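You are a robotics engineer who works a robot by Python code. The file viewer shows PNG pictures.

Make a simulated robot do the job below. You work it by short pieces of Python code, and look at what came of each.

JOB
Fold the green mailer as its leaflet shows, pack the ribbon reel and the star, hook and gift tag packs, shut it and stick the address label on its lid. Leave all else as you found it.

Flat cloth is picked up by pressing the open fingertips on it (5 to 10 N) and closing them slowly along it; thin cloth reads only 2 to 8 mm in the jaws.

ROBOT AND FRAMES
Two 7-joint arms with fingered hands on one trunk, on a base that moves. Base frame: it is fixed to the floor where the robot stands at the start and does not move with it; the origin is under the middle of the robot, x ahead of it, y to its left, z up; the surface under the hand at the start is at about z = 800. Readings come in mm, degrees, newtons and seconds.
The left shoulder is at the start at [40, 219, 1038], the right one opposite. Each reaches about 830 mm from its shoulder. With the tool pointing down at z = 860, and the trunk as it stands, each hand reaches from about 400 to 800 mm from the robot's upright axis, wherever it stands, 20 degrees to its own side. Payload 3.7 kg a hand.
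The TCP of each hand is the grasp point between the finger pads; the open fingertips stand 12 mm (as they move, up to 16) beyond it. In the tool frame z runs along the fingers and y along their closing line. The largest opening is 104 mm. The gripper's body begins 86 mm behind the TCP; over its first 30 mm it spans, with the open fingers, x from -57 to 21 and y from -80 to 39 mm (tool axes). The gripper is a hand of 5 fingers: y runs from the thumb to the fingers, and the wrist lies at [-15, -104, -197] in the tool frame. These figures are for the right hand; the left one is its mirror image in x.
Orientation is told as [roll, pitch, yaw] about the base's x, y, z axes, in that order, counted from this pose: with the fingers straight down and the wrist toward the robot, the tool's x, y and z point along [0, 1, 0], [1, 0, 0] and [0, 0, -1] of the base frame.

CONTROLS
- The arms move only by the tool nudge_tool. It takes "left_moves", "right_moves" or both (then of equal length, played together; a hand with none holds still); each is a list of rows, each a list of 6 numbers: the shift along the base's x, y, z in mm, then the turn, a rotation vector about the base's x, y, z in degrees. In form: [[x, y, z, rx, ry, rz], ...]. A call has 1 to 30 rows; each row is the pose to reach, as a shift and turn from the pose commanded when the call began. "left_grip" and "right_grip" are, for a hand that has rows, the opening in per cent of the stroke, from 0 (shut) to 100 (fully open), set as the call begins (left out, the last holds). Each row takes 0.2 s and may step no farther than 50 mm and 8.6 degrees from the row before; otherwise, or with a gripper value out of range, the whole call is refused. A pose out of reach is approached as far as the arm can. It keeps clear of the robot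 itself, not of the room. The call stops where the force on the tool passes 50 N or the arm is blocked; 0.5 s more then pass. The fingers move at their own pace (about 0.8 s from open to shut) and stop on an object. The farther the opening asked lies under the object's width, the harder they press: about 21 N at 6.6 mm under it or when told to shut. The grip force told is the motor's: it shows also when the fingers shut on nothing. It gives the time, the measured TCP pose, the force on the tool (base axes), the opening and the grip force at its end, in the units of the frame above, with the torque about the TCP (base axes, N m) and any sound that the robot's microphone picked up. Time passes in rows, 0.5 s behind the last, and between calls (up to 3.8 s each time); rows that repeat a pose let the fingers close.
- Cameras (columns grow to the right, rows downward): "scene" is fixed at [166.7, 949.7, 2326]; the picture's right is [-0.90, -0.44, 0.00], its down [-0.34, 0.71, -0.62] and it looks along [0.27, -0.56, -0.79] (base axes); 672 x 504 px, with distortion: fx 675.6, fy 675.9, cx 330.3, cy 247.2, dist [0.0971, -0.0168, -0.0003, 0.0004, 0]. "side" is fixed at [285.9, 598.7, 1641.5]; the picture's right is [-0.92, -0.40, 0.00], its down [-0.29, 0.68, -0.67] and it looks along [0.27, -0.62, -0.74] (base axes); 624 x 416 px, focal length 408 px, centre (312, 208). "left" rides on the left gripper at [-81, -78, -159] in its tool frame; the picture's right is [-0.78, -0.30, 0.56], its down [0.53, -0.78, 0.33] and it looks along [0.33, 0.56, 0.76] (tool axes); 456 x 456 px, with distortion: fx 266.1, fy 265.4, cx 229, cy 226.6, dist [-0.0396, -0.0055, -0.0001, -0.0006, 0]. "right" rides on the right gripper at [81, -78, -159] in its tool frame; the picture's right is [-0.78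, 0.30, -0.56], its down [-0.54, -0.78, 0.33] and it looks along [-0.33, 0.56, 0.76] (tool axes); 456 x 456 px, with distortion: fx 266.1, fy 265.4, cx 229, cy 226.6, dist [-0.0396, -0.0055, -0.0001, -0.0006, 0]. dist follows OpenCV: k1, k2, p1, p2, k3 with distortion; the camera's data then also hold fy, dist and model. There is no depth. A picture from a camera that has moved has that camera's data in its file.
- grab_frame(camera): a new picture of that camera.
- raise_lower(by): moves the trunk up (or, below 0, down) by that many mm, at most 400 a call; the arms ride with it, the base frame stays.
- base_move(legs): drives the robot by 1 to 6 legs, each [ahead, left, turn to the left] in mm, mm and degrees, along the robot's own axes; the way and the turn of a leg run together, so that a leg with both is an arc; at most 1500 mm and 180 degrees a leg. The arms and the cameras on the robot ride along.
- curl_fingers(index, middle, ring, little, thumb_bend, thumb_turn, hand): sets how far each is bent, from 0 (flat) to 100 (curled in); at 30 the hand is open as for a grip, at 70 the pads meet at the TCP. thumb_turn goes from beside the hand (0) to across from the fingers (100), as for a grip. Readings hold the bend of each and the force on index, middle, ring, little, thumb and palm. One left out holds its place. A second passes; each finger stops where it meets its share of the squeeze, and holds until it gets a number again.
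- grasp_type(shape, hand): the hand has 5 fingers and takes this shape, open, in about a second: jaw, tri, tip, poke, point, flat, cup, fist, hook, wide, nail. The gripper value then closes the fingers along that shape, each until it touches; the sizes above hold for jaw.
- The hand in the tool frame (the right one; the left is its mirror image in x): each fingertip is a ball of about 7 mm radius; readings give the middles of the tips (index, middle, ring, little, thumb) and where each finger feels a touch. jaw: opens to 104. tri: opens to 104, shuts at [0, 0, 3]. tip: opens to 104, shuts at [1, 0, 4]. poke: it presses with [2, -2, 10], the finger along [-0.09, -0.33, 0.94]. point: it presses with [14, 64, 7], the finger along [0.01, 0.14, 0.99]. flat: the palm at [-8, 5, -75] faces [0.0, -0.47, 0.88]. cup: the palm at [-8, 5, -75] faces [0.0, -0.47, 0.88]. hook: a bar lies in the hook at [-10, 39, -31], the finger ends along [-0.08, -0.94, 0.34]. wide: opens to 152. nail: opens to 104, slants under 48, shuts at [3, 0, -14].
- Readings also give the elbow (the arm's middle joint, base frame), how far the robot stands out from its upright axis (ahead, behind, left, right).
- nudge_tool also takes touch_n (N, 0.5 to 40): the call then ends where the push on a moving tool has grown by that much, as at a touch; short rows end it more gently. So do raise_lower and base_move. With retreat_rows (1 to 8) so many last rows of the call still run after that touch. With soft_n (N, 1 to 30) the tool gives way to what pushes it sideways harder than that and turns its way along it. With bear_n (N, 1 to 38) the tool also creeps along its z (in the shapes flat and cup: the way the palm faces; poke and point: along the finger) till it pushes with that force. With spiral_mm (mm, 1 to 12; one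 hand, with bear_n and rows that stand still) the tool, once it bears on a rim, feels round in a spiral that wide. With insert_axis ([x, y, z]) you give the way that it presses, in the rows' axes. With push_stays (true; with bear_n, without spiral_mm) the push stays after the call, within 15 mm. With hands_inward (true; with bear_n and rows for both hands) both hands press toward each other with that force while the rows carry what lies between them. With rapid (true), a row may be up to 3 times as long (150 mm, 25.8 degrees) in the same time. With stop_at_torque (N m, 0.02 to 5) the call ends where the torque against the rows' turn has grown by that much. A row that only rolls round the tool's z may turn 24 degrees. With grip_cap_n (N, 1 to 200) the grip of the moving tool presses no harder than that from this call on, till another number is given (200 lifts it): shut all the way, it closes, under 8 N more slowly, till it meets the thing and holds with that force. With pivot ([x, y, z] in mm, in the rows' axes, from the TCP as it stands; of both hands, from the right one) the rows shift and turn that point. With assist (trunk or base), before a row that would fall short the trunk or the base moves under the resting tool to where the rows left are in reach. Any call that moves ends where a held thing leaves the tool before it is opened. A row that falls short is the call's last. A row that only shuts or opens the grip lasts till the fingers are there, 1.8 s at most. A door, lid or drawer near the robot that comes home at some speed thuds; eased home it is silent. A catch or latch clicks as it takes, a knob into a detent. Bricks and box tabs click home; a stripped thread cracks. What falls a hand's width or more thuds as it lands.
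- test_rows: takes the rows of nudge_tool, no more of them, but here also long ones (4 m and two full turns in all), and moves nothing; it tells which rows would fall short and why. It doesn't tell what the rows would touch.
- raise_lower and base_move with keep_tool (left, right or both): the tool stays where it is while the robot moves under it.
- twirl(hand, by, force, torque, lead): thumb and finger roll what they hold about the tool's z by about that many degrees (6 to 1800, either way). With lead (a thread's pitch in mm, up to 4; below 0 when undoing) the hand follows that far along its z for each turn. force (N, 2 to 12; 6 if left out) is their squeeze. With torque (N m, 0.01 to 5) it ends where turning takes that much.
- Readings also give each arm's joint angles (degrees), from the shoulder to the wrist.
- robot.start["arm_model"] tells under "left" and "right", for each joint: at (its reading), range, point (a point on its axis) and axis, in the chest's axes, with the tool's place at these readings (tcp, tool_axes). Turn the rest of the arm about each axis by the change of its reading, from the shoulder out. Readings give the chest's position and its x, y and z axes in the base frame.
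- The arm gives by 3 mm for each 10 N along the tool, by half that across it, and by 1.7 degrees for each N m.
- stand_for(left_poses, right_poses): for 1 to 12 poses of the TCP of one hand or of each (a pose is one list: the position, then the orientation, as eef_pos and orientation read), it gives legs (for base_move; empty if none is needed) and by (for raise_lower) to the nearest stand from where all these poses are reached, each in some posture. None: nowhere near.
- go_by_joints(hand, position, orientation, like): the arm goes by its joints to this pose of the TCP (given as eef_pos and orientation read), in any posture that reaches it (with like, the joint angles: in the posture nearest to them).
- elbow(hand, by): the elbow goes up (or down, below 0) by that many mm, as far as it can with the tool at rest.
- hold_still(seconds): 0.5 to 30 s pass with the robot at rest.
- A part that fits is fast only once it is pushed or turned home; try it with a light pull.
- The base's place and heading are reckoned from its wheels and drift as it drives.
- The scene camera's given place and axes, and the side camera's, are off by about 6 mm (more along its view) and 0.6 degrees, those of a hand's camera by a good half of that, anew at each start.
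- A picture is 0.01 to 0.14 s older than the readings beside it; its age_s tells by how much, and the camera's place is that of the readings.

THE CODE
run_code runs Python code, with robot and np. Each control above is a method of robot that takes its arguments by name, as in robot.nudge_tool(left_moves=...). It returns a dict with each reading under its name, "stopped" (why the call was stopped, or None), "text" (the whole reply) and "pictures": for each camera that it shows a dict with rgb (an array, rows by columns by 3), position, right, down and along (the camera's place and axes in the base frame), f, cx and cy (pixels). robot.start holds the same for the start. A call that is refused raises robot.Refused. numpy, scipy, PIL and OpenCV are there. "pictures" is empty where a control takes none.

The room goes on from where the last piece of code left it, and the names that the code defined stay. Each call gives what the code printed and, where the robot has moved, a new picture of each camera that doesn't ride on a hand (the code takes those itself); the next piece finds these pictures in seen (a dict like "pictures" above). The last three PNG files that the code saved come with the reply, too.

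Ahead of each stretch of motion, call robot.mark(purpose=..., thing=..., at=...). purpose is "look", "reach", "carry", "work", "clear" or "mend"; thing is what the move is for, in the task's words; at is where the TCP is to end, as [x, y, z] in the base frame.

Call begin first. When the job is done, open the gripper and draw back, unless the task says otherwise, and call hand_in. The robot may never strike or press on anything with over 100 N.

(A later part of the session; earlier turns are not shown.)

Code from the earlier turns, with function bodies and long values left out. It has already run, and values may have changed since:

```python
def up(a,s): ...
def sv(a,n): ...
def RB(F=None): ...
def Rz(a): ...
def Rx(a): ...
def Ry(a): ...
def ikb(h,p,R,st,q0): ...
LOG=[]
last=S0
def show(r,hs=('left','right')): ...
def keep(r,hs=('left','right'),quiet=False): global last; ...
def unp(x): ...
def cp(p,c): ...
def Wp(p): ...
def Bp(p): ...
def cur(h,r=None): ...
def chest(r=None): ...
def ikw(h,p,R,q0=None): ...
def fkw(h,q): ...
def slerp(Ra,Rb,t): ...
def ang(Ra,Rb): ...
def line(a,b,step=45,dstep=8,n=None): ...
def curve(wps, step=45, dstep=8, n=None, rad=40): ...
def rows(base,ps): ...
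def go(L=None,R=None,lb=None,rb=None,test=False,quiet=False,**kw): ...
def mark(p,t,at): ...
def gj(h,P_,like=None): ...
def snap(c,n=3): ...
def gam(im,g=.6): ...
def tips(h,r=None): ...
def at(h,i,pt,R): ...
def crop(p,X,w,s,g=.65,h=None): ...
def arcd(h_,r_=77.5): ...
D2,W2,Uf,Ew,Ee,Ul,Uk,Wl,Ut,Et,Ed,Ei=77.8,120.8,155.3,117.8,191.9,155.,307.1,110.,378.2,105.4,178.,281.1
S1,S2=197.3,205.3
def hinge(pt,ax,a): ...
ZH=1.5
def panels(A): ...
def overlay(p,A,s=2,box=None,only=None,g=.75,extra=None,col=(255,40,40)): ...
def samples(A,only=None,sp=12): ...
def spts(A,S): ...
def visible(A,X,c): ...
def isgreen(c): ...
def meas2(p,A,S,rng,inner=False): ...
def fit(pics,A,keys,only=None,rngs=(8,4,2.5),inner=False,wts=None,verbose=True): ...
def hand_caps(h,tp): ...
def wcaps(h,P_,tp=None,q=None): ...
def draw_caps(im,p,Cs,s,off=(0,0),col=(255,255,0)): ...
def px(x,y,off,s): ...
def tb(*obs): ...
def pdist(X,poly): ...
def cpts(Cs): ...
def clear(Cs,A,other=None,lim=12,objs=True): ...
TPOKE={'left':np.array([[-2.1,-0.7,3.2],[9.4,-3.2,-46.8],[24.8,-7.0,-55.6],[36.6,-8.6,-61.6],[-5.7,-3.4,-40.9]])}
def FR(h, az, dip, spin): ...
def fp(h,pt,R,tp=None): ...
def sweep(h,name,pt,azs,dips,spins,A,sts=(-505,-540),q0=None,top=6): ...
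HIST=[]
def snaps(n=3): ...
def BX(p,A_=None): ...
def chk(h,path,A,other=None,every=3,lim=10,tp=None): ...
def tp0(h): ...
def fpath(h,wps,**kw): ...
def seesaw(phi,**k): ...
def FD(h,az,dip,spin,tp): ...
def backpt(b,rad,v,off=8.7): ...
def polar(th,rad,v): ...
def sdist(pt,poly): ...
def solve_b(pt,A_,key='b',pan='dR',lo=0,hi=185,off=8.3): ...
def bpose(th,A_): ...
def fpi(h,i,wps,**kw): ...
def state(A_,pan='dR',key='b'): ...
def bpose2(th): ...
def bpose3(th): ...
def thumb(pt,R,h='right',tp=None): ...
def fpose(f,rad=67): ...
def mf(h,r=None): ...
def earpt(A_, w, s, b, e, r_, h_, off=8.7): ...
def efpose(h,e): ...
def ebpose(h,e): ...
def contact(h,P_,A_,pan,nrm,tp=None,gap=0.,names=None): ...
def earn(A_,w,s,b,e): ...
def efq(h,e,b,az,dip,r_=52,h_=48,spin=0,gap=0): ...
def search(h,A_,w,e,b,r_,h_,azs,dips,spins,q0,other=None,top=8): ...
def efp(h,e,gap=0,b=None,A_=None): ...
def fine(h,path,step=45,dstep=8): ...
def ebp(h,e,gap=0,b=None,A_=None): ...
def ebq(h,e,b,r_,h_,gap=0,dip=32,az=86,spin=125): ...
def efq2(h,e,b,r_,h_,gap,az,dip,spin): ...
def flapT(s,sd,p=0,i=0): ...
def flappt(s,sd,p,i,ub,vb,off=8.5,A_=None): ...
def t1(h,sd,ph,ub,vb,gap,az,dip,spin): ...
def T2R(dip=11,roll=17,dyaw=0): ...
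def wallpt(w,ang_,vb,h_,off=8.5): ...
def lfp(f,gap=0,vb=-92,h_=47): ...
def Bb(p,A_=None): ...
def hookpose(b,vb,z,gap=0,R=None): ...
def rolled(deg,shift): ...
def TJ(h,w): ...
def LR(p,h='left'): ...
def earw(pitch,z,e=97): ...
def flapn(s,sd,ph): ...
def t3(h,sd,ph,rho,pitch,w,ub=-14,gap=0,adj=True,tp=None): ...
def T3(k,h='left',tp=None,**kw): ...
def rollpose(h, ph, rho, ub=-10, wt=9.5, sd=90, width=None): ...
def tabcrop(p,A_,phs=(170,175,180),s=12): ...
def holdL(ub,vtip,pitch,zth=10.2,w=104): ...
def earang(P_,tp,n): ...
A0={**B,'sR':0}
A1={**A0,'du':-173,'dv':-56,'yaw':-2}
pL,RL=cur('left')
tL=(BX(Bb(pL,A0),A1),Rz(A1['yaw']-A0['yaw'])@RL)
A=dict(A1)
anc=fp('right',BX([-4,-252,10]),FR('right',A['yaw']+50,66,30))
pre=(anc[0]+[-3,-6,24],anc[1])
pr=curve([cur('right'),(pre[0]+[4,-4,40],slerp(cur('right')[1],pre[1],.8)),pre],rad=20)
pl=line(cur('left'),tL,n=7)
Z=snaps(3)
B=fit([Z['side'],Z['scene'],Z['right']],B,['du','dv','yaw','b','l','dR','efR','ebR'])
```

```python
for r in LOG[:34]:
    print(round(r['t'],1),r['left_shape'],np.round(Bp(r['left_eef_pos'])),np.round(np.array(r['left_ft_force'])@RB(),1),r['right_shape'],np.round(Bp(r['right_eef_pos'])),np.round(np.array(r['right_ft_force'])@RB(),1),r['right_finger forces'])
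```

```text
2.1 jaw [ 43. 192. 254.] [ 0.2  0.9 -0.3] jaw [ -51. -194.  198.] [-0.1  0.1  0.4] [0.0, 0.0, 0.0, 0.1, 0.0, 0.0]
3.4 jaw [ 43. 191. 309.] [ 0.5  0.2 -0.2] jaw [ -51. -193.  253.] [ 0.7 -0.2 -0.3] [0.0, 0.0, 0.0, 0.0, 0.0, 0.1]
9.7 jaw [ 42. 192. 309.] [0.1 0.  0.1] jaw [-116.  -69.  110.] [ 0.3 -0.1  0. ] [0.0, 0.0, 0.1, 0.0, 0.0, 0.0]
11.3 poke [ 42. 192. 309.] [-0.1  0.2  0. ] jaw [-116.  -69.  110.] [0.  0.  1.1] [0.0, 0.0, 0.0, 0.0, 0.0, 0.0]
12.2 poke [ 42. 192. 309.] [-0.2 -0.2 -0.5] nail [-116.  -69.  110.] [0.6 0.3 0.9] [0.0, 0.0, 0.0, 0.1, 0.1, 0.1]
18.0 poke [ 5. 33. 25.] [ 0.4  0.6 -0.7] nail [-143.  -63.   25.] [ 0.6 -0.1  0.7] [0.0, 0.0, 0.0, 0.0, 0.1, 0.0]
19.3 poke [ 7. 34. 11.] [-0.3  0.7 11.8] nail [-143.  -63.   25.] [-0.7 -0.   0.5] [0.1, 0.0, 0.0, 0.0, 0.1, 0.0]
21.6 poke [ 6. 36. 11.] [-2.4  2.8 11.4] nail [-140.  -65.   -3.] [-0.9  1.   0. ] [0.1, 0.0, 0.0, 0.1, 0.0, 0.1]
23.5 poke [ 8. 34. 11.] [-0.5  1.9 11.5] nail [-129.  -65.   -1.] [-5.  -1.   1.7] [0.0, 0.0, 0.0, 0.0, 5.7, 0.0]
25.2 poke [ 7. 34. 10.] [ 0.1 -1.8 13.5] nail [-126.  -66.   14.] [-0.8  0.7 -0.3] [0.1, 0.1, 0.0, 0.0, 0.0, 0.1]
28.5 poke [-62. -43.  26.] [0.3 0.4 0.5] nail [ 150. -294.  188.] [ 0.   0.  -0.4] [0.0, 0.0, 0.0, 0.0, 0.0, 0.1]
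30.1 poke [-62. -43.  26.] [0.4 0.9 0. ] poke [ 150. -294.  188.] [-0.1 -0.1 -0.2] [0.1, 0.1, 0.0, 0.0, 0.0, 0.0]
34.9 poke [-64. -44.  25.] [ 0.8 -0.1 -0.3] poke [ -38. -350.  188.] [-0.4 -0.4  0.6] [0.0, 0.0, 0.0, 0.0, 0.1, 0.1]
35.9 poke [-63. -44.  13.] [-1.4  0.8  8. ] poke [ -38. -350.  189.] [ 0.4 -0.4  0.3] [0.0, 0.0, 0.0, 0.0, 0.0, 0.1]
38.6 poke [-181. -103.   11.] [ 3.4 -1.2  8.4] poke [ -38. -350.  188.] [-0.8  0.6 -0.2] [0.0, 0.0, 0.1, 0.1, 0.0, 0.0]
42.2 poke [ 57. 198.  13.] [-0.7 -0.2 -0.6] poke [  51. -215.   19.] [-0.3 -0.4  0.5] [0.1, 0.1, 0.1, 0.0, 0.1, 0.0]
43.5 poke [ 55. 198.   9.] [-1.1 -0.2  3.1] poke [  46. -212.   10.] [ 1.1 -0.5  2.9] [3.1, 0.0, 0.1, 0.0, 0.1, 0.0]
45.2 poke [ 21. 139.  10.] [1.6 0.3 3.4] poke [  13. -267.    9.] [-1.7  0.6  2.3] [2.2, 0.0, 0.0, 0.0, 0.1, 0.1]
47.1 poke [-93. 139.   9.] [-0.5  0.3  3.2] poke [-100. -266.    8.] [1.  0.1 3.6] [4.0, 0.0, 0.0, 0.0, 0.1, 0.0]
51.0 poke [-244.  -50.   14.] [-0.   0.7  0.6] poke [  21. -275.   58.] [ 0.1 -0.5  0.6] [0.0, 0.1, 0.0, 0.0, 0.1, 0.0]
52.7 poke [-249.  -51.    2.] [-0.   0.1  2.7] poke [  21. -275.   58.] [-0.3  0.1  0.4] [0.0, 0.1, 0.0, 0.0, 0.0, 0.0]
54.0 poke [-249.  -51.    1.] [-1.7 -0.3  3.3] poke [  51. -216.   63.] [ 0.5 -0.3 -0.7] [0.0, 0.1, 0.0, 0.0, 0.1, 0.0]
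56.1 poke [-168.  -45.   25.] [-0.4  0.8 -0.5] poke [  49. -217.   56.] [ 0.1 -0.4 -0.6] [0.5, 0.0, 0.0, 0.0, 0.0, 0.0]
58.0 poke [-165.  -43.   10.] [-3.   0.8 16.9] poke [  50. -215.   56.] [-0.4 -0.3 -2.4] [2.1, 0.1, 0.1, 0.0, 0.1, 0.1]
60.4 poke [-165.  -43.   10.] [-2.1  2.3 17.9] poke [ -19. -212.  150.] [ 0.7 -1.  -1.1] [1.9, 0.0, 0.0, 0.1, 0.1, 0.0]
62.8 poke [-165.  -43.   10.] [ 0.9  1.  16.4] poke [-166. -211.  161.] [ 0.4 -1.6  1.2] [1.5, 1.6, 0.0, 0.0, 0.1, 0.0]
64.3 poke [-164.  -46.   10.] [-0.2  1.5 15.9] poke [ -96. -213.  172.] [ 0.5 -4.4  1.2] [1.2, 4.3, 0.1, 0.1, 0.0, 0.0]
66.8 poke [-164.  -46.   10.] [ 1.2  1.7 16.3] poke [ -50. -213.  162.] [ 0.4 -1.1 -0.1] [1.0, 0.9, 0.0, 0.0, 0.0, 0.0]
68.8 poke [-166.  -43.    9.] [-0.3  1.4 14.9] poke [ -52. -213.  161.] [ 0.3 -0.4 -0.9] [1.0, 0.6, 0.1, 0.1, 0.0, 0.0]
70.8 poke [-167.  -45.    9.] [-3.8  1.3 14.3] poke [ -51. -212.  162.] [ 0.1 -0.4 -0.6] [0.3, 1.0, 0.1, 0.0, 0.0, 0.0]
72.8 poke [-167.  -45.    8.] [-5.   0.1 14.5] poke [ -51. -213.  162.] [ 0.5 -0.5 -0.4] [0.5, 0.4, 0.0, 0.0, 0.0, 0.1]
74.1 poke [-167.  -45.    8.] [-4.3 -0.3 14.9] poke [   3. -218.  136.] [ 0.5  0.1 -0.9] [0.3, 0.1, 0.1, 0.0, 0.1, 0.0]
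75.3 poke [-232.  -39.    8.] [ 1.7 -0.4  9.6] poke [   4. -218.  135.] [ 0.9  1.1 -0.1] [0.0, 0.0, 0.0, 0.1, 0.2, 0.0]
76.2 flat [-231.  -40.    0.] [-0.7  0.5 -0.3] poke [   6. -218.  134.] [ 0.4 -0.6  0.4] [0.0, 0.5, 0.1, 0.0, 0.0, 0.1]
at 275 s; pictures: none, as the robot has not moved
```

```python
A0={**B}; A1={**A0,'yaw':-2}
hp=Bb(cur('left')[0],A0); c=cur('left')[0]-Rz(-2)@hp; A1.update(du=c[0],dv=c[1]); print(A1['du'],A1['dv'])
Ra=FR('right',46,70,28)
s0=fp('right',BX([10,-252,13],A0),Ra); s1=fp('right',BX([10,-252,13],A1),Ra)
ap=curve([cur('right'),(s0[0]+[-6,0,14],Ra),s0],step=35,rad=12)
chk('right',ap+[s1],A0,every=1,lim=8,tp=TPOKE['right'])
mark('reach','green mailer, right flap',s0[0])
r=go(R=ap)
mark('work','green mailer: swing its right end over the table edge',s1[0])
c0=cur('right'); d=s1[0]-s0[0]
r=go(R=[c0]*3+[(c0[0]+d*t,c0[1]) for t in (.12,.32,.56,.8,.95,1,1)],bear_n=7,push_stays=True)
Z=snaps(3)
B=fit([Z['side'],Z['scene']],A1,['du','dv','yaw'])
B=fit([Z['side'],Z['scene'],Z['right']],B,['du','dv','yaw','b','l','dR','efR','ebR'])
sv(np.hstack([overlay(Z['side'],B,3,(250,130,470,380)),overlay(Z['scene'],B,3,(300,180,520,430))]),'a.png')
```

```text
-172.89627653460215 -58.36359761356207
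r 0 [-161. -313.   34.] e0 m36 [20, 66, -38, 108, 23, -6, 57] {}
r 1 [-131. -308.   31.] e0 m42 [32, 64, -50, 102, 28, -7, 53] {}
r 2 [-108. -306.   15.] e0 m48 [39, 60, -56, 96, 31, -6, 50] {'i3-iR': 3.3, 'i3-table': 6.0}
r 3 [-172. -314.   15.] e0 m36 [15, 65, -36, 108, 25, -8, 52] {'i3-iR': 3.3, 'i3-table': 6.0}
t 276.5 stopped: None
 l: p [-183.9   56.4   26.3] ypr [-89.9   0.7   0.1] F [ 0.4 -0.3 -0.1] T [-0.03 -0.02  0.05] jaw w 3.8 ff [11.7, 4.7, 2.0, 0.1, 18.6, 0.0] q [63, 36, -58, 83, 95, -77, -51]
 r: p [-106.5 -306.7   15.6] ypr [12.4 36.9 17.5] F [0.4 0.  0.4] T [-0.   -0.02  0.02] poke w 0.0 ff [0.0, 0.1, 0.1, 0.1, 0.0, 0.0] q [37, 60, -55, 96, 34, -5, 46]
  | right joints allow a turn about the tool's z of: [130.0, -290.0]
t 279.0 stopped: None
 l: p [-184.9   58.1   27.8] ypr [-90.2   0.5   0.3] F [-1.1  2.2  0.6] T [ 0.03 -0.13 -0.18] jaw w 3.6 ff [7.7, 3.5, 4.2, 3.8, 20.7, 0.1] q [63, 36, -58, 83, 95, -77, -52]
 r: p [-163.1 -310.3    5.9] ypr [12.5 37.7 17.3] F [ 5.9 -0.5 12.8] T [ 0.04 -0.1  -0.05] poke w 0.0 ff [12.1, 0.0, 0.0, 0.1, 0.0, 0.1] q [15, 62, -35, 106, 26, -6, 48]
  | right joints allow a turn about the tool's z of: [130.0, -290.0]
fit {'du': (-168.9, 0.2), 'dv': (-54.6, 0.4), 'yaw': (0.0, 0.1)} n [112, 116] med 0.26
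fit {'du': (-169.1, 0.2), 'dv': (-54.3, 0.3), 'yaw': (-0.1, 0.1), 'b': (82.7, 0.6), 'l': (1.1, 0.8), 'dR': (6.5, 0.8), 'efR': (59.6, 9.0), 'ebR': (69.6, 0.8)} n [115, 114, 37] med 0.25
at 279 s; pictures: scene, side, a.png
```

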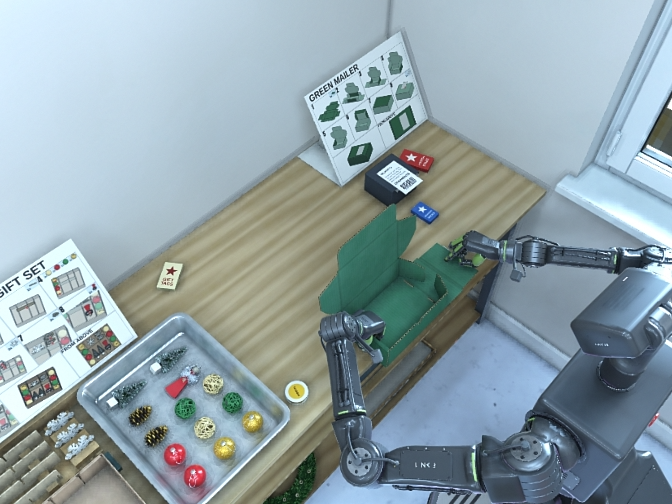

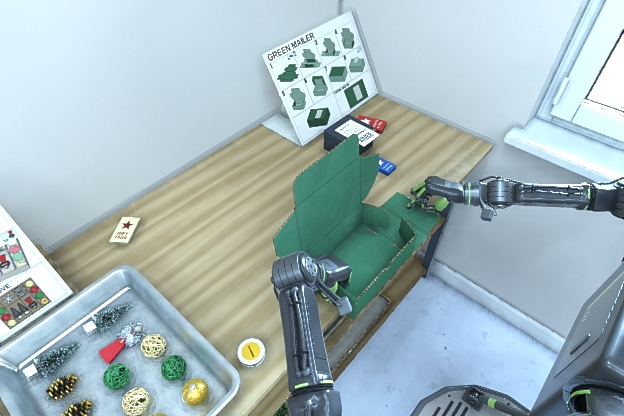

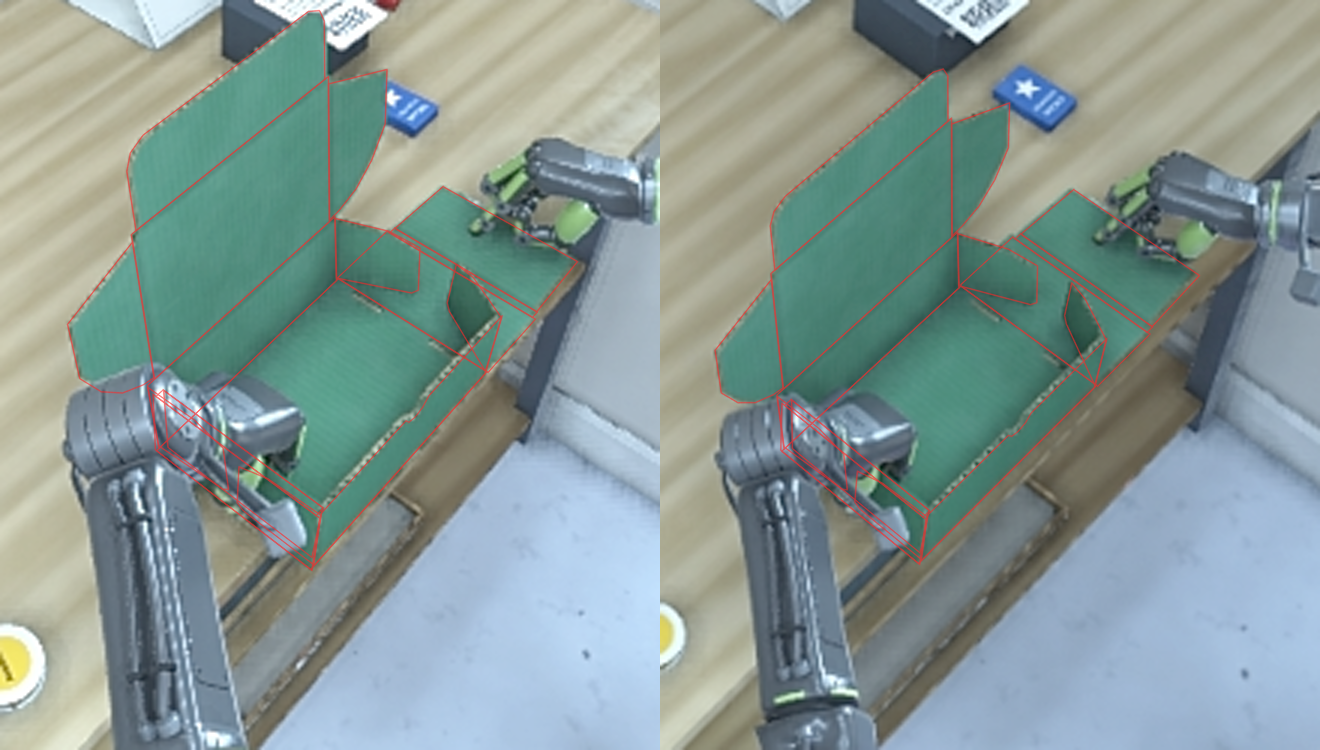

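```python
A={**B,'efR':59.5,'ebR':70}
pL1,RL1=cur('left'); tpL=TJ('left',72)
wl=[(pL1,RL1),(pL1+[0,-1,4],RL1),(pL1+[0,-4,76],RL1),holdL(-26,-180,6,104,72),holdL(-26,-180,6,30,72)]
pl=[(pL1+[0,0,1],RL1)]+curve(wl,step=42,rad=16)
pull=line(pl[-1],holdL(-22,-140,6,28,72),n=3)+line(holdL(-22,-140,6,28,72),holdL(-16,-106,6,17,72),n=3)
chk('left',pl,A,other=[cur('right')],every=1,lim=14,tp=tpL)
print(go(L=fine('left',pl+pull),test=True))
mark('reach','green mailer, right ears',pl[-1][0])
r=go(L=fine('left',pl),left_grip=69)
Z=snaps(3)
B=fit([Z['side'],Z['scene'],Z['right']],A,['du','dv','yaw'])
sv(np.hstack([overlay(Z['side'],B,3,(250,130,470,380)),overlay(Z['scene'],B,3,(300,180,520,430))]),'a.png')
sv(np.hstack([overlay(Z['left'],B,2),overlay(Z['right'],B,2)]),'b.png')
```

```text
l 0 [-185.   58.   29.] e0 m41 [65, 37, -63, 83, 98, -74, -52] {'t1-sL': 10.9, 't1-pL': 10.9, 'm3-base': 12.1, 'i3-base': 12.7}
l 1 [-185.   56.   66.] e0 m39 [70, 37, -64, 84, 101, -76, -49] {}
l 2 [-185.   48.  102.] e0 m37 [75, 37, -65, 84, 103, -78, -46] {}
l 3 [-187.   10.  106.] e0 m39 [76, 32, -65, 84, 101, -76, -43] {'t3-pL': 13.7, 't3-iL': 13.7}
l 4 [-188.  -29.  107.] e0 m40 [76, 28, -66, 83, 99, -75, -39] {}
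l 5 [-190.  -67.  109.] e0 m42 [76, 23, -66, 81, 97, -73, -36] {}
l 6 [-192. -105.  110.] e0 m40 [76, 17, -66, 79, 95, -71, -34] {}
l 7 [-193. -143.  112.] e0 m35 [77, 12, -67, 75, 94, -70, -33] {}
l 8 [-195. -182.  112.] e0 m30 [78, 7, -68, 71, 93, -68, -32] {}
l 9 [-195. -191.   78.] e0 m28 [74, 5, -69, 70, 91, -65, -34] {}
l 10 [-195. -191.   39.] e0 m28 [70, 5, -69, 68, 88, -63, -36] {}
every row is in reach
left fingertips at the last pose, as now bent (base frame): [[373.0, -27.0, 824.0], [390.0, -34.0, 823.0], [406.0, -39.0, 826.0], [421.0, -41.0, 839.0], [387.0, -13.0, 823.0]]
t 281.8 stopped: None
 l: p [-194.2 -192.6   39.6] ypr [-90.2   6.3   0.1] F [-0.4 -0.7 -0.6] T [0.01 0.01 0.  ] jaw w 69.5 ff [0.0, 0.0, 0.0, 0.0, 0.0, 0.0] q [68, 4, -65, 69, 85, -65, -36]
 r: p [-167.8 -309.    11. ] ypr [12.5 37.2 17.3] F [1.  2.3 9.7] T [ 0.06 -0.02 -0.03] poke w 0.0 ff [8.7, 0.0, 0.0, 0.1, 0.0, 0.0] q [15, 63, -34, 107, 27, -7, 48]
  | left joints allow a turn about the tool's z of: [40.0, -150.0]
fit {'du': (-171.7, 0.2), 'dv': (-55.3, 0.2), 'yaw': (-1.8, 0.1)} n [96, 122, 17] med 0.25
at 282 s; pictures: scene, side, a.png, b.png
```

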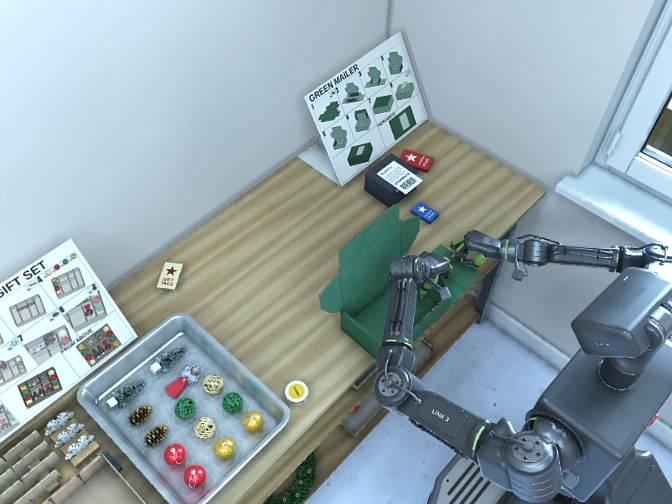

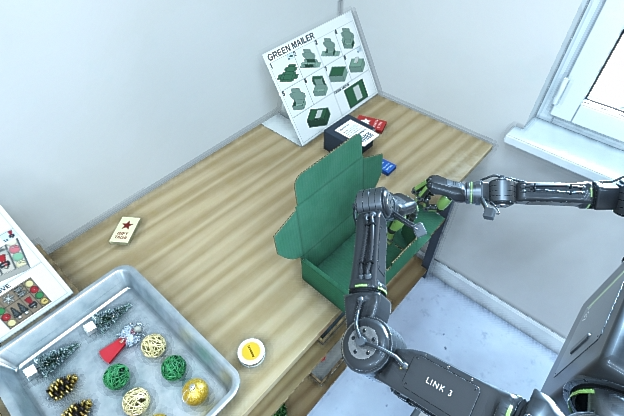

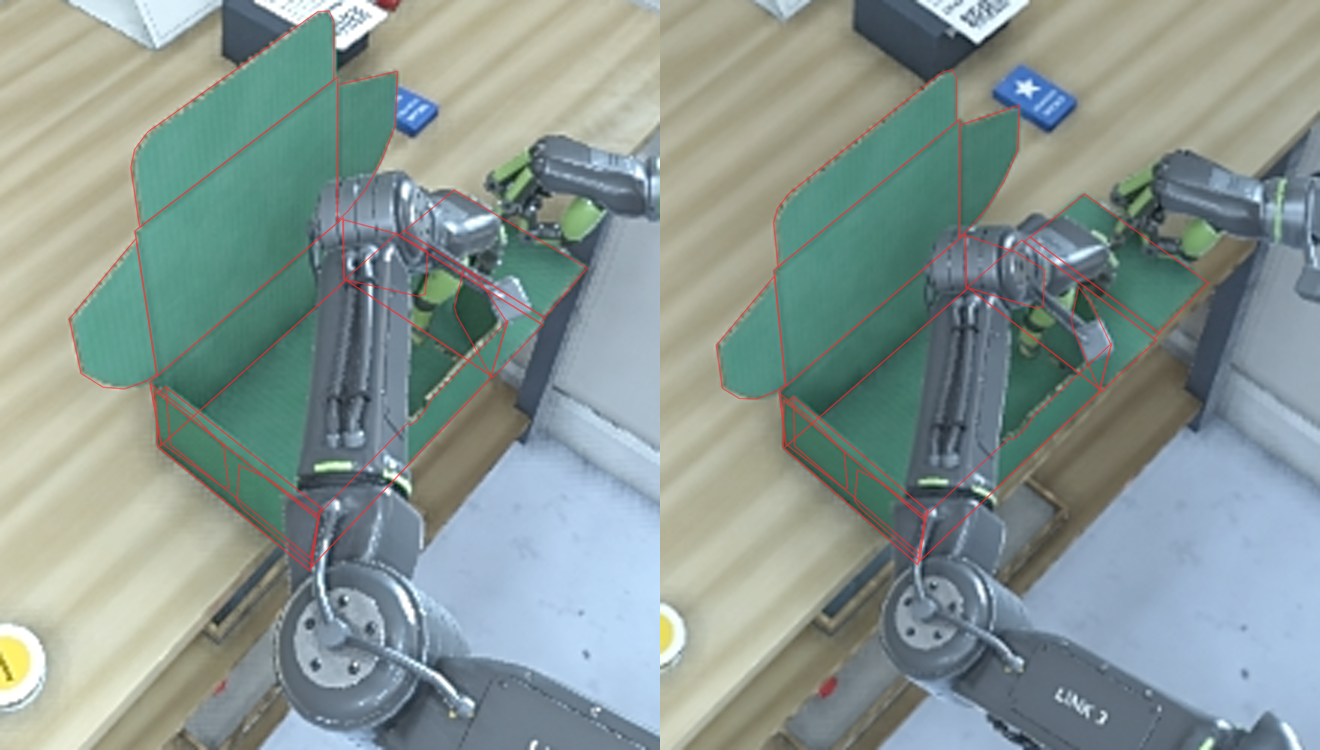

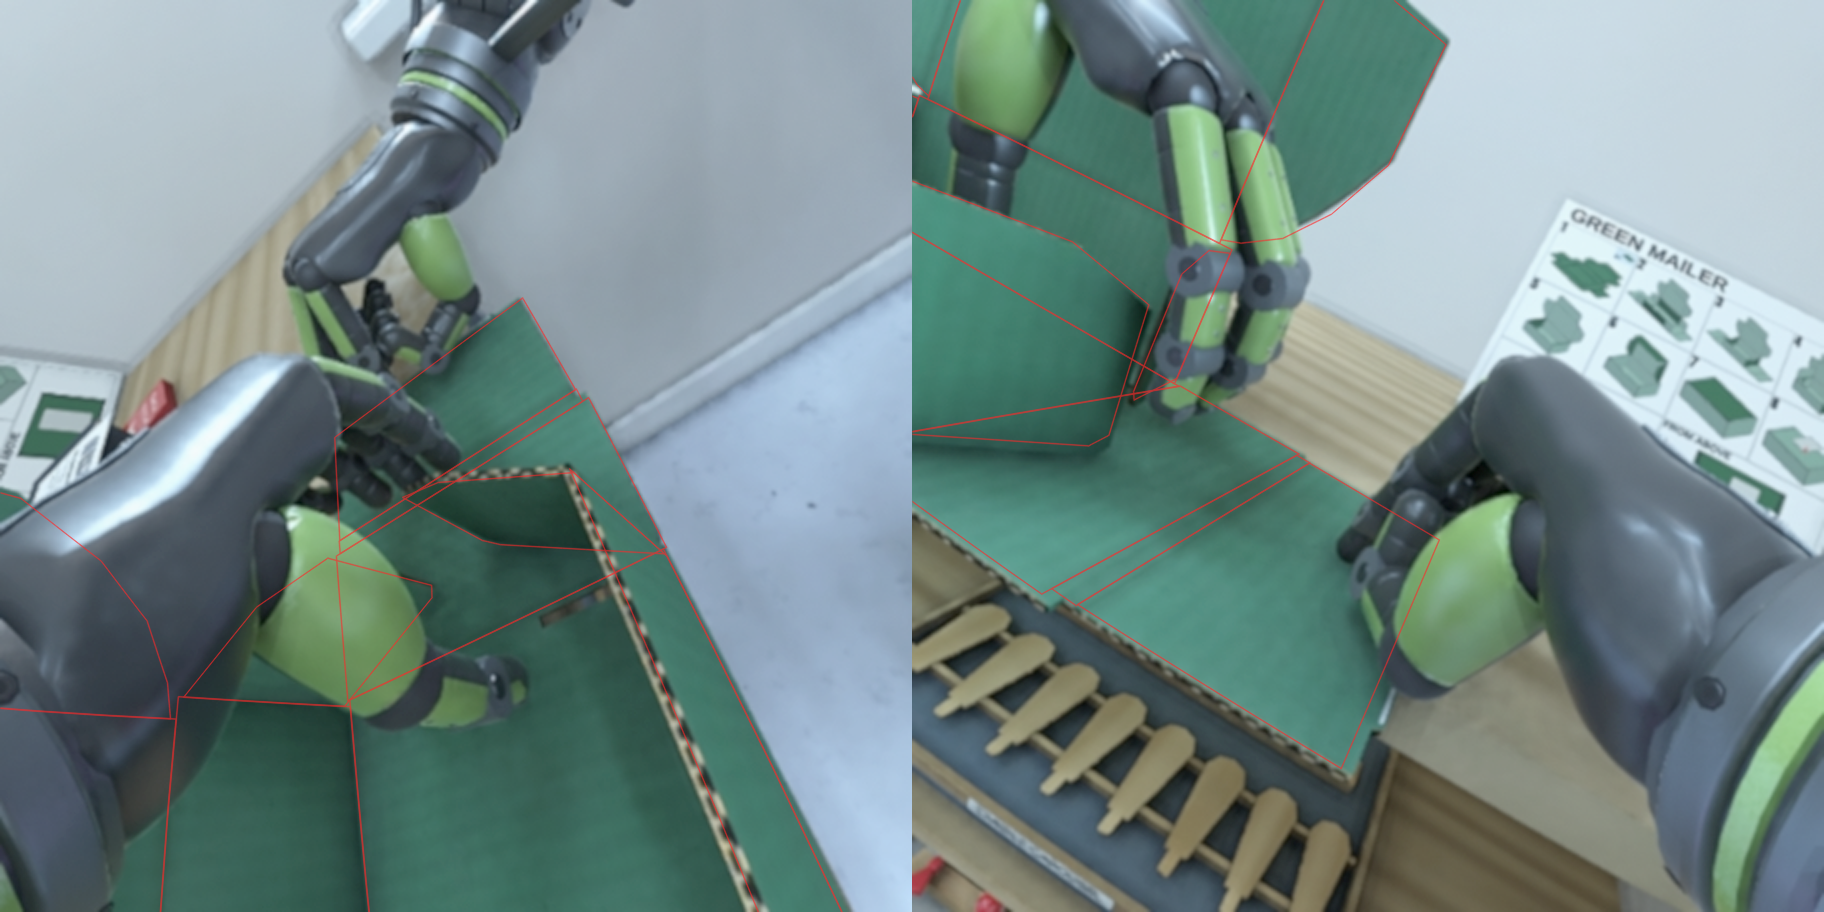

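```python
A={**B}
m1=holdL(-23,-142,6,28,72); m2=holdL(-16,-106,6,15,72)
pull=line(cur('left'),m1,n=3)+line(m1,m2,n=4)
mark('work','green mailer: fold the right ears in',m2[0])
r=go(L=pull,touch_n=9)
print(last.get('left_touch'))
Z=snaps(3)
B=fit([Z['side'],Z['scene'],Z['right']],{**A,'efR':116,'ebR':110},['du','dv','yaw'])
sv(np.hstack([overlay(Z['left'],B,2),overlay(Z['right'],B,2)]),'b.png')
```

```text
t 285.5 stopped: None
 l: p [-190.9 -116.3   24.6] ypr [-91.5   5.9  -0.3] F [ 1.  -0.7  1.9] T [ 0.01 -0.01  0.  ] jaw w 69.8 ff [0.7, 0.1, 0.0, 0.6, 0.0, 0.1] q [65, 15, -64, 75, 89, -68, -43]
 r: p [-167.  -310.1    9.5] ypr [12.5 37.2 17.4] F [0.8 2.5 8.2] T [ 0.02 -0.04  0.  ] poke w 0.0 ff [8.1, 0.1, 0.0, 0.1, 0.0, 0.1] q [15, 63, -35, 107, 27, -7, 48]
  | left joints allow a turn about the tool's z of: [60.0, -200.0]
[[-13.2, 35.8, -43.8], None, None, [50.1, 25.1, -50.9], None]
fit {'du': (-168.0, 0.5), 'dv': (-54.0, 0.4), 'yaw': (-2.4, 0.2)} n [51, 62, 23] med 0.51
at 286 s; pictures: scene, side, b.png
```

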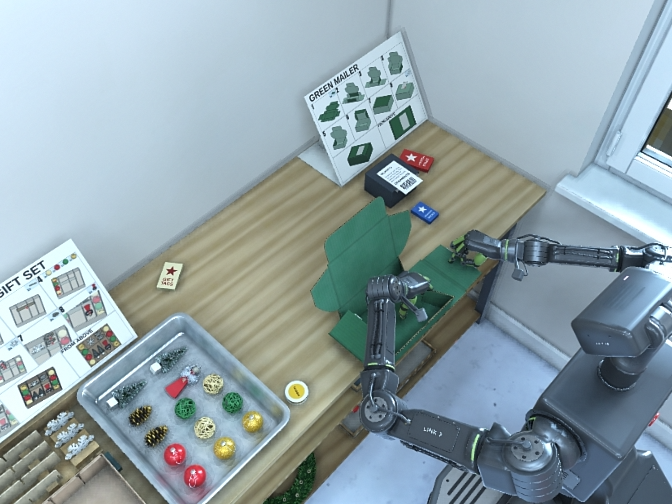

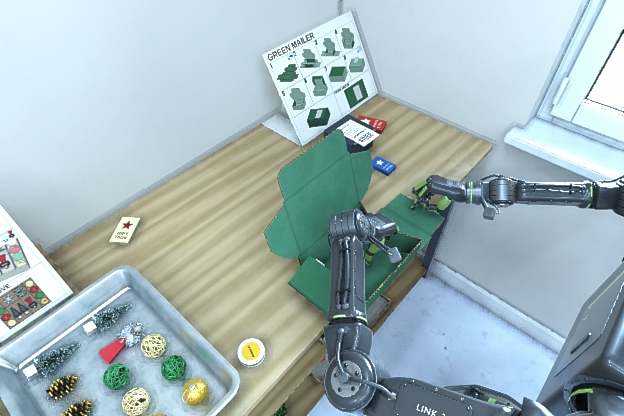

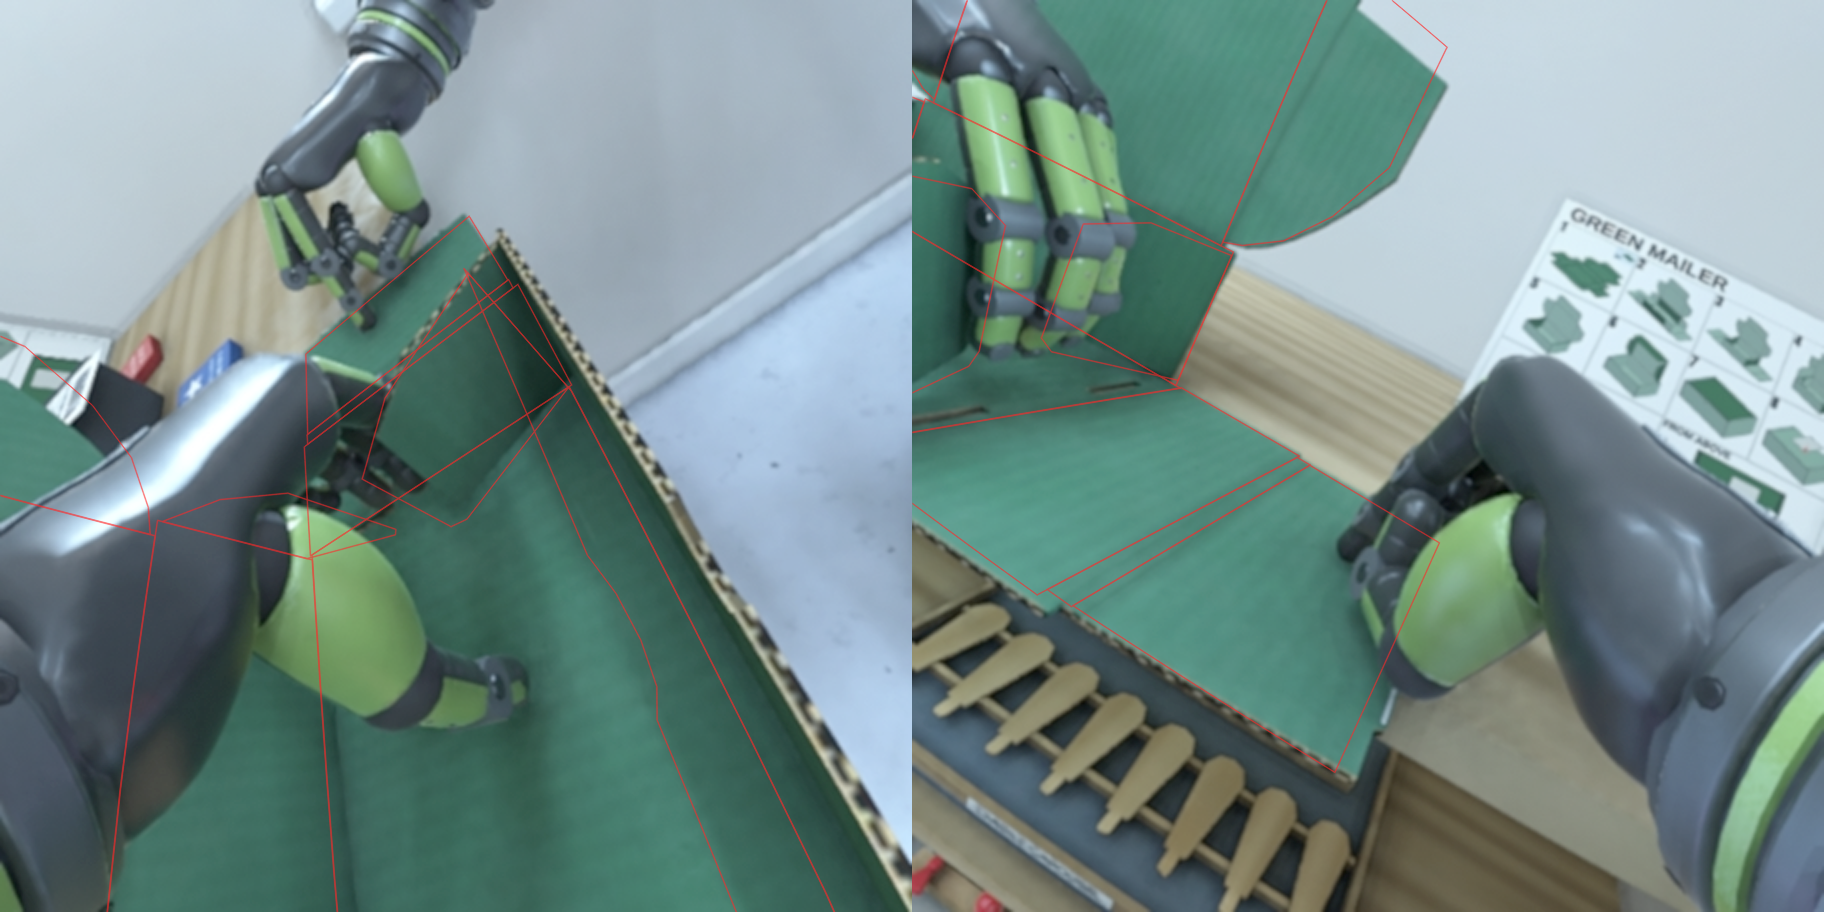

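```python
a=gam(up(Z['side']['rgb'][120:350,250:460],4),.7);b=gam(up(Z['scene']['rgb'][180:410,290:500],4),.7)
sv(np.hstack([a,b]),'a.png')
Zp=HIST[-2][1]
a=gam(up(Zp['side']['rgb'][120:350,250:460],4),.7);b=gam(up(Zp['scene']['rgb'][180:410,290:500],4),.7)
sv(np.hstack([a,b]),'b.png')
print(last['text'])
```

```text
t: 285.5
left_eef_pos: [376.6, -20.6, 824.6]
left_orientation: [-0.3, -5.9, -109.5]
left_ft_force: [0.7, -1.0, 1.9]
left_ft_torque: [0.01, -0.01, 0.0]
left_gripper_width: 69.8
left_gripper_force: 0.1
left_shape: jaw
left_bend: [42.0, 43.0, 42.0, 42.0, 44.0, 99.0]
left_finger forces: [0.7, 0.1, 0.0, 0.6, 0.0, 0.1]
left_fingertips: [[-4.6, 43.1, 4.3], [10.6, 43.5, 3.9], [26.9, 43.0, 0.2], [43.2, 45.6, -13.6], [0.6, -44.1, 3.7]]
left_touch: [[-13.2, 35.8, -43.8], -, -, [50.1, 25.1, -50.9], -]
left_joint angles: [64.8, 14.8, -63.8, 74.8, 89.2, -67.7, -42.6]
left_elbow: [319.6, 358.1, 967.9]
right_eef_pos: [339.4, -212.3, 809.5]
right_orientation: [17.4, -37.2, -5.5]
right_ft_force: [1.5, 2.1, 8.2]
right_still pressing with: 7
right_ft_torque: [0.01, -0.05, 0.0]
right_gripper_width: 0.0
right_gripper_force: 0.1
right_shape: poke
right_bend: [72.0, 93.0, 95.0, 96.0, 100.0, 100.0]
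right_finger forces: [8.1, 0.1, 0.0, 0.1, 0.0, 0.1]
right_fingertips: [[2.0, -1.3, 1.8], [-8.4, -3.0, -46.5], [-24.8, -7.3, -54.4], [-36.9, -8.4, -61.9], [5.3, -2.9, -41.1]]
right_touch: [[-1.7, -1.0, 8.3], -, -, -, -]
right_joint angles: [14.6, 63.2, -34.6, 107.1, 26.6, -6.9, 47.8]
right_elbow: [-146.8, -311.3, 946.2]
left joints allow a turn about the tool's z of: [60.0, -200.0]
trunk travel left (down, up): [-326.0, 145.0]
robot x, y, heading: [-83.4, 190.6, -18.4]
stands out: [572.0, 386.0, 359.0, 575.0]
chest position: [-80.3, 188.4, 1090.0]
chest axes: [[0.9495, -0.3138, -0.0008], [0.3138, 0.9495, 0.0009], [0.0005, -0.0011, 1.0]]
at 286 s; pictures: a.png, b.png
```

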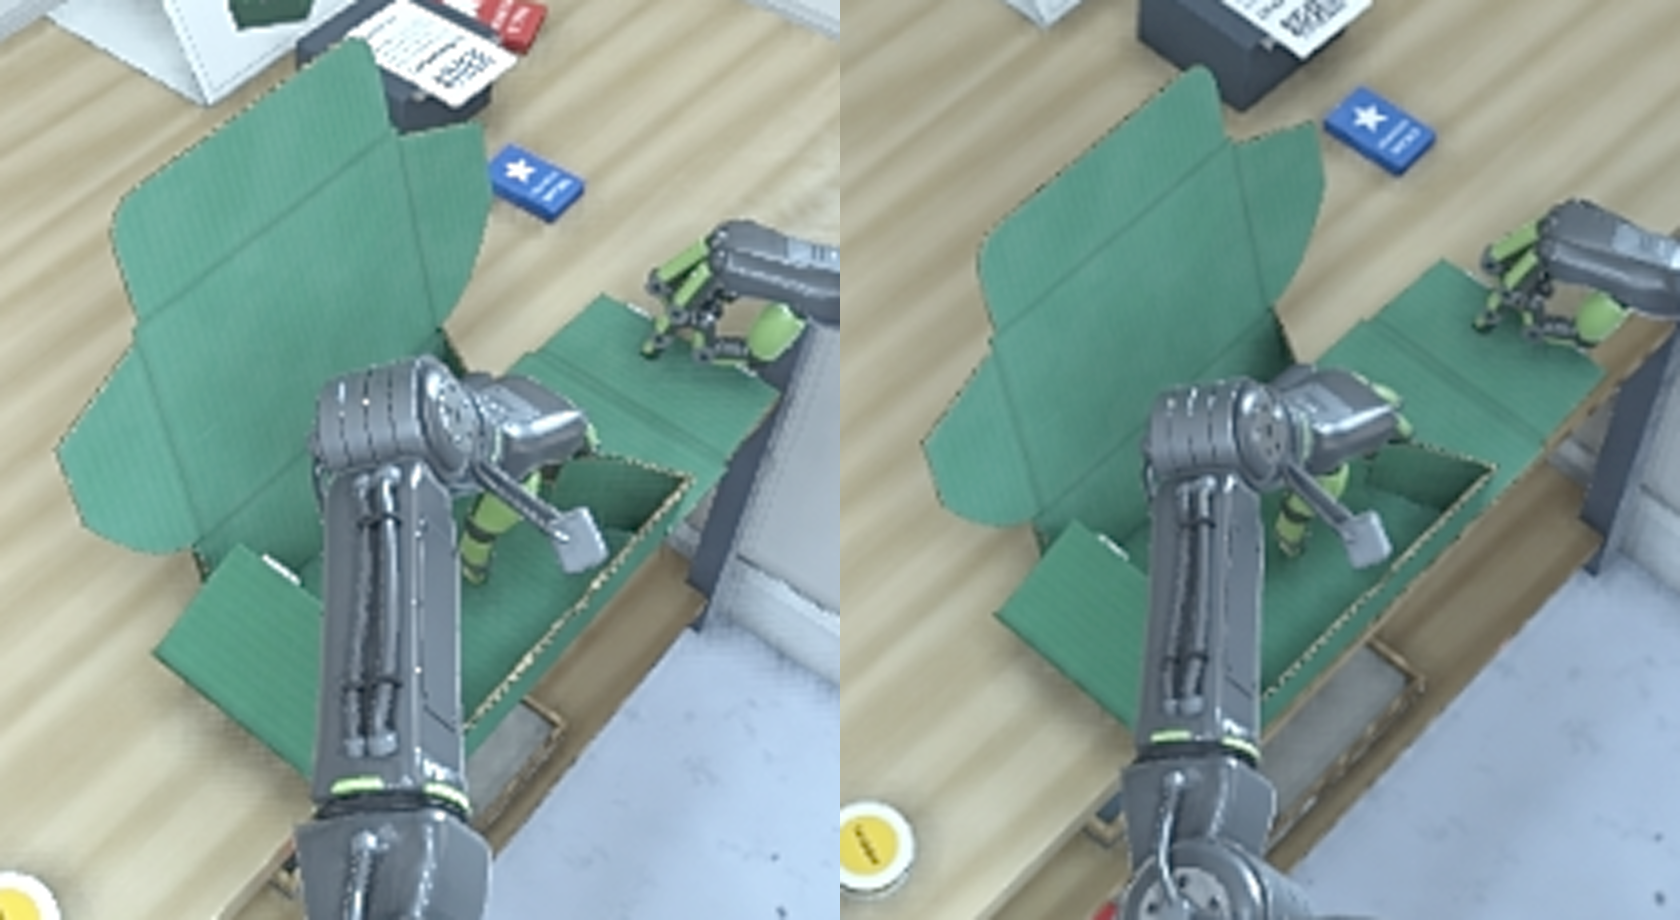

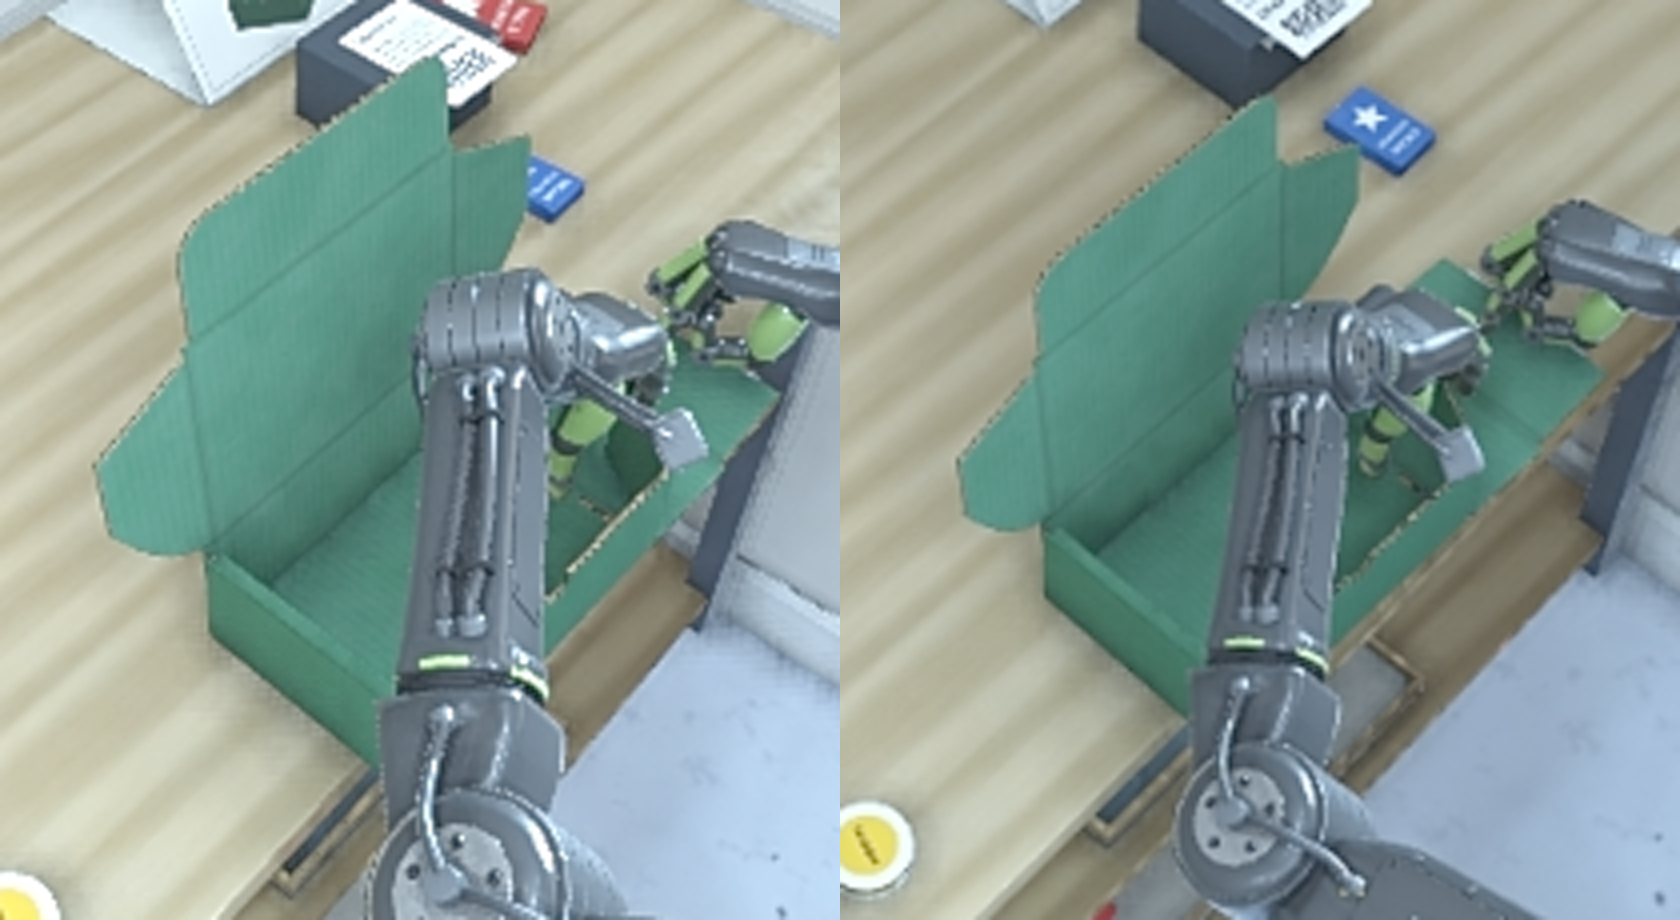

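```python
print(W2,S1,S2,Ei,ZH,Ew,Ee,D2)
print([(i,round(h[0],1)) for i,h in enumerate(HIST)])
Zp=HIST[-2][1]; Ap={**A}
a=crop(Zp['right'],BX([-45,-281,1.5],Ap),70,10);b=crop(Zp['left'],BX([-40,-112,3],Ap),70,10)
c=crop(Z['right'],BX([40,-112,3],Ap),70,10);d=crop(Z['right'],BX([-35,-112,3],Ap),70,10)
sv(np.vstack([np.hstack([a,b]),np.hstack([c,d])]),'a.png')
```

```text
120.8 197.3 205.3 281.1 1.5 117.8 191.9 77.8
[(0, 34.9), (1, 38.6), (2, 42.2), (3, 45.2), (4, 47.1), (5, 52.7), (6, 54.0), (7, 56.1), (8, 58.0), (9, 60.4), (10, 62.8), (11, 64.3), (12, 66.8), (13, 74.1), (14, 76.2), (15, 79.4), (16, 84.1), (17, 88.4), (18, 89.6), (19, 92.2), (20, 94.2), (21, 99.7), (22, 104.2), (23, 107.3), (24, 115.1), (25, 126.2), (26, 128.7), (27, 160.8), (28, 160.8), (29, 165.9), (30, 168.3), (31, 171.0), (32, 175.5), (33, 178.4), (34, 182.7), (35, 185.3), (36, 186.8), (37, 193.3), (38, 197.1), (39, 200.8), (40, 203.4), (41, 211.9), (42, 215.0), (43, 216.7), (44, 217.9), (45, 224.7), (46, 224.7), (47, 226.9), (48, 230.8), (49, 233.1), (50, 235.1), (51, 240.5), (52, 243.3), (53, 247.8), (54, 249.9), (55, 252.8), (56, 255.1), (57, 257.2), (58, 258.5), (59, 260.6), (60, 263.4), (61, 265.2), (62, 265.2), (63, 266.2), (64, 268.3), (65, 269.7), (66, 269.7), (67, 271.0), (68, 275.4), (69, 279.0), (70, 281.8), (71, 285.5)]
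at 286 s; pictures: a.png
```

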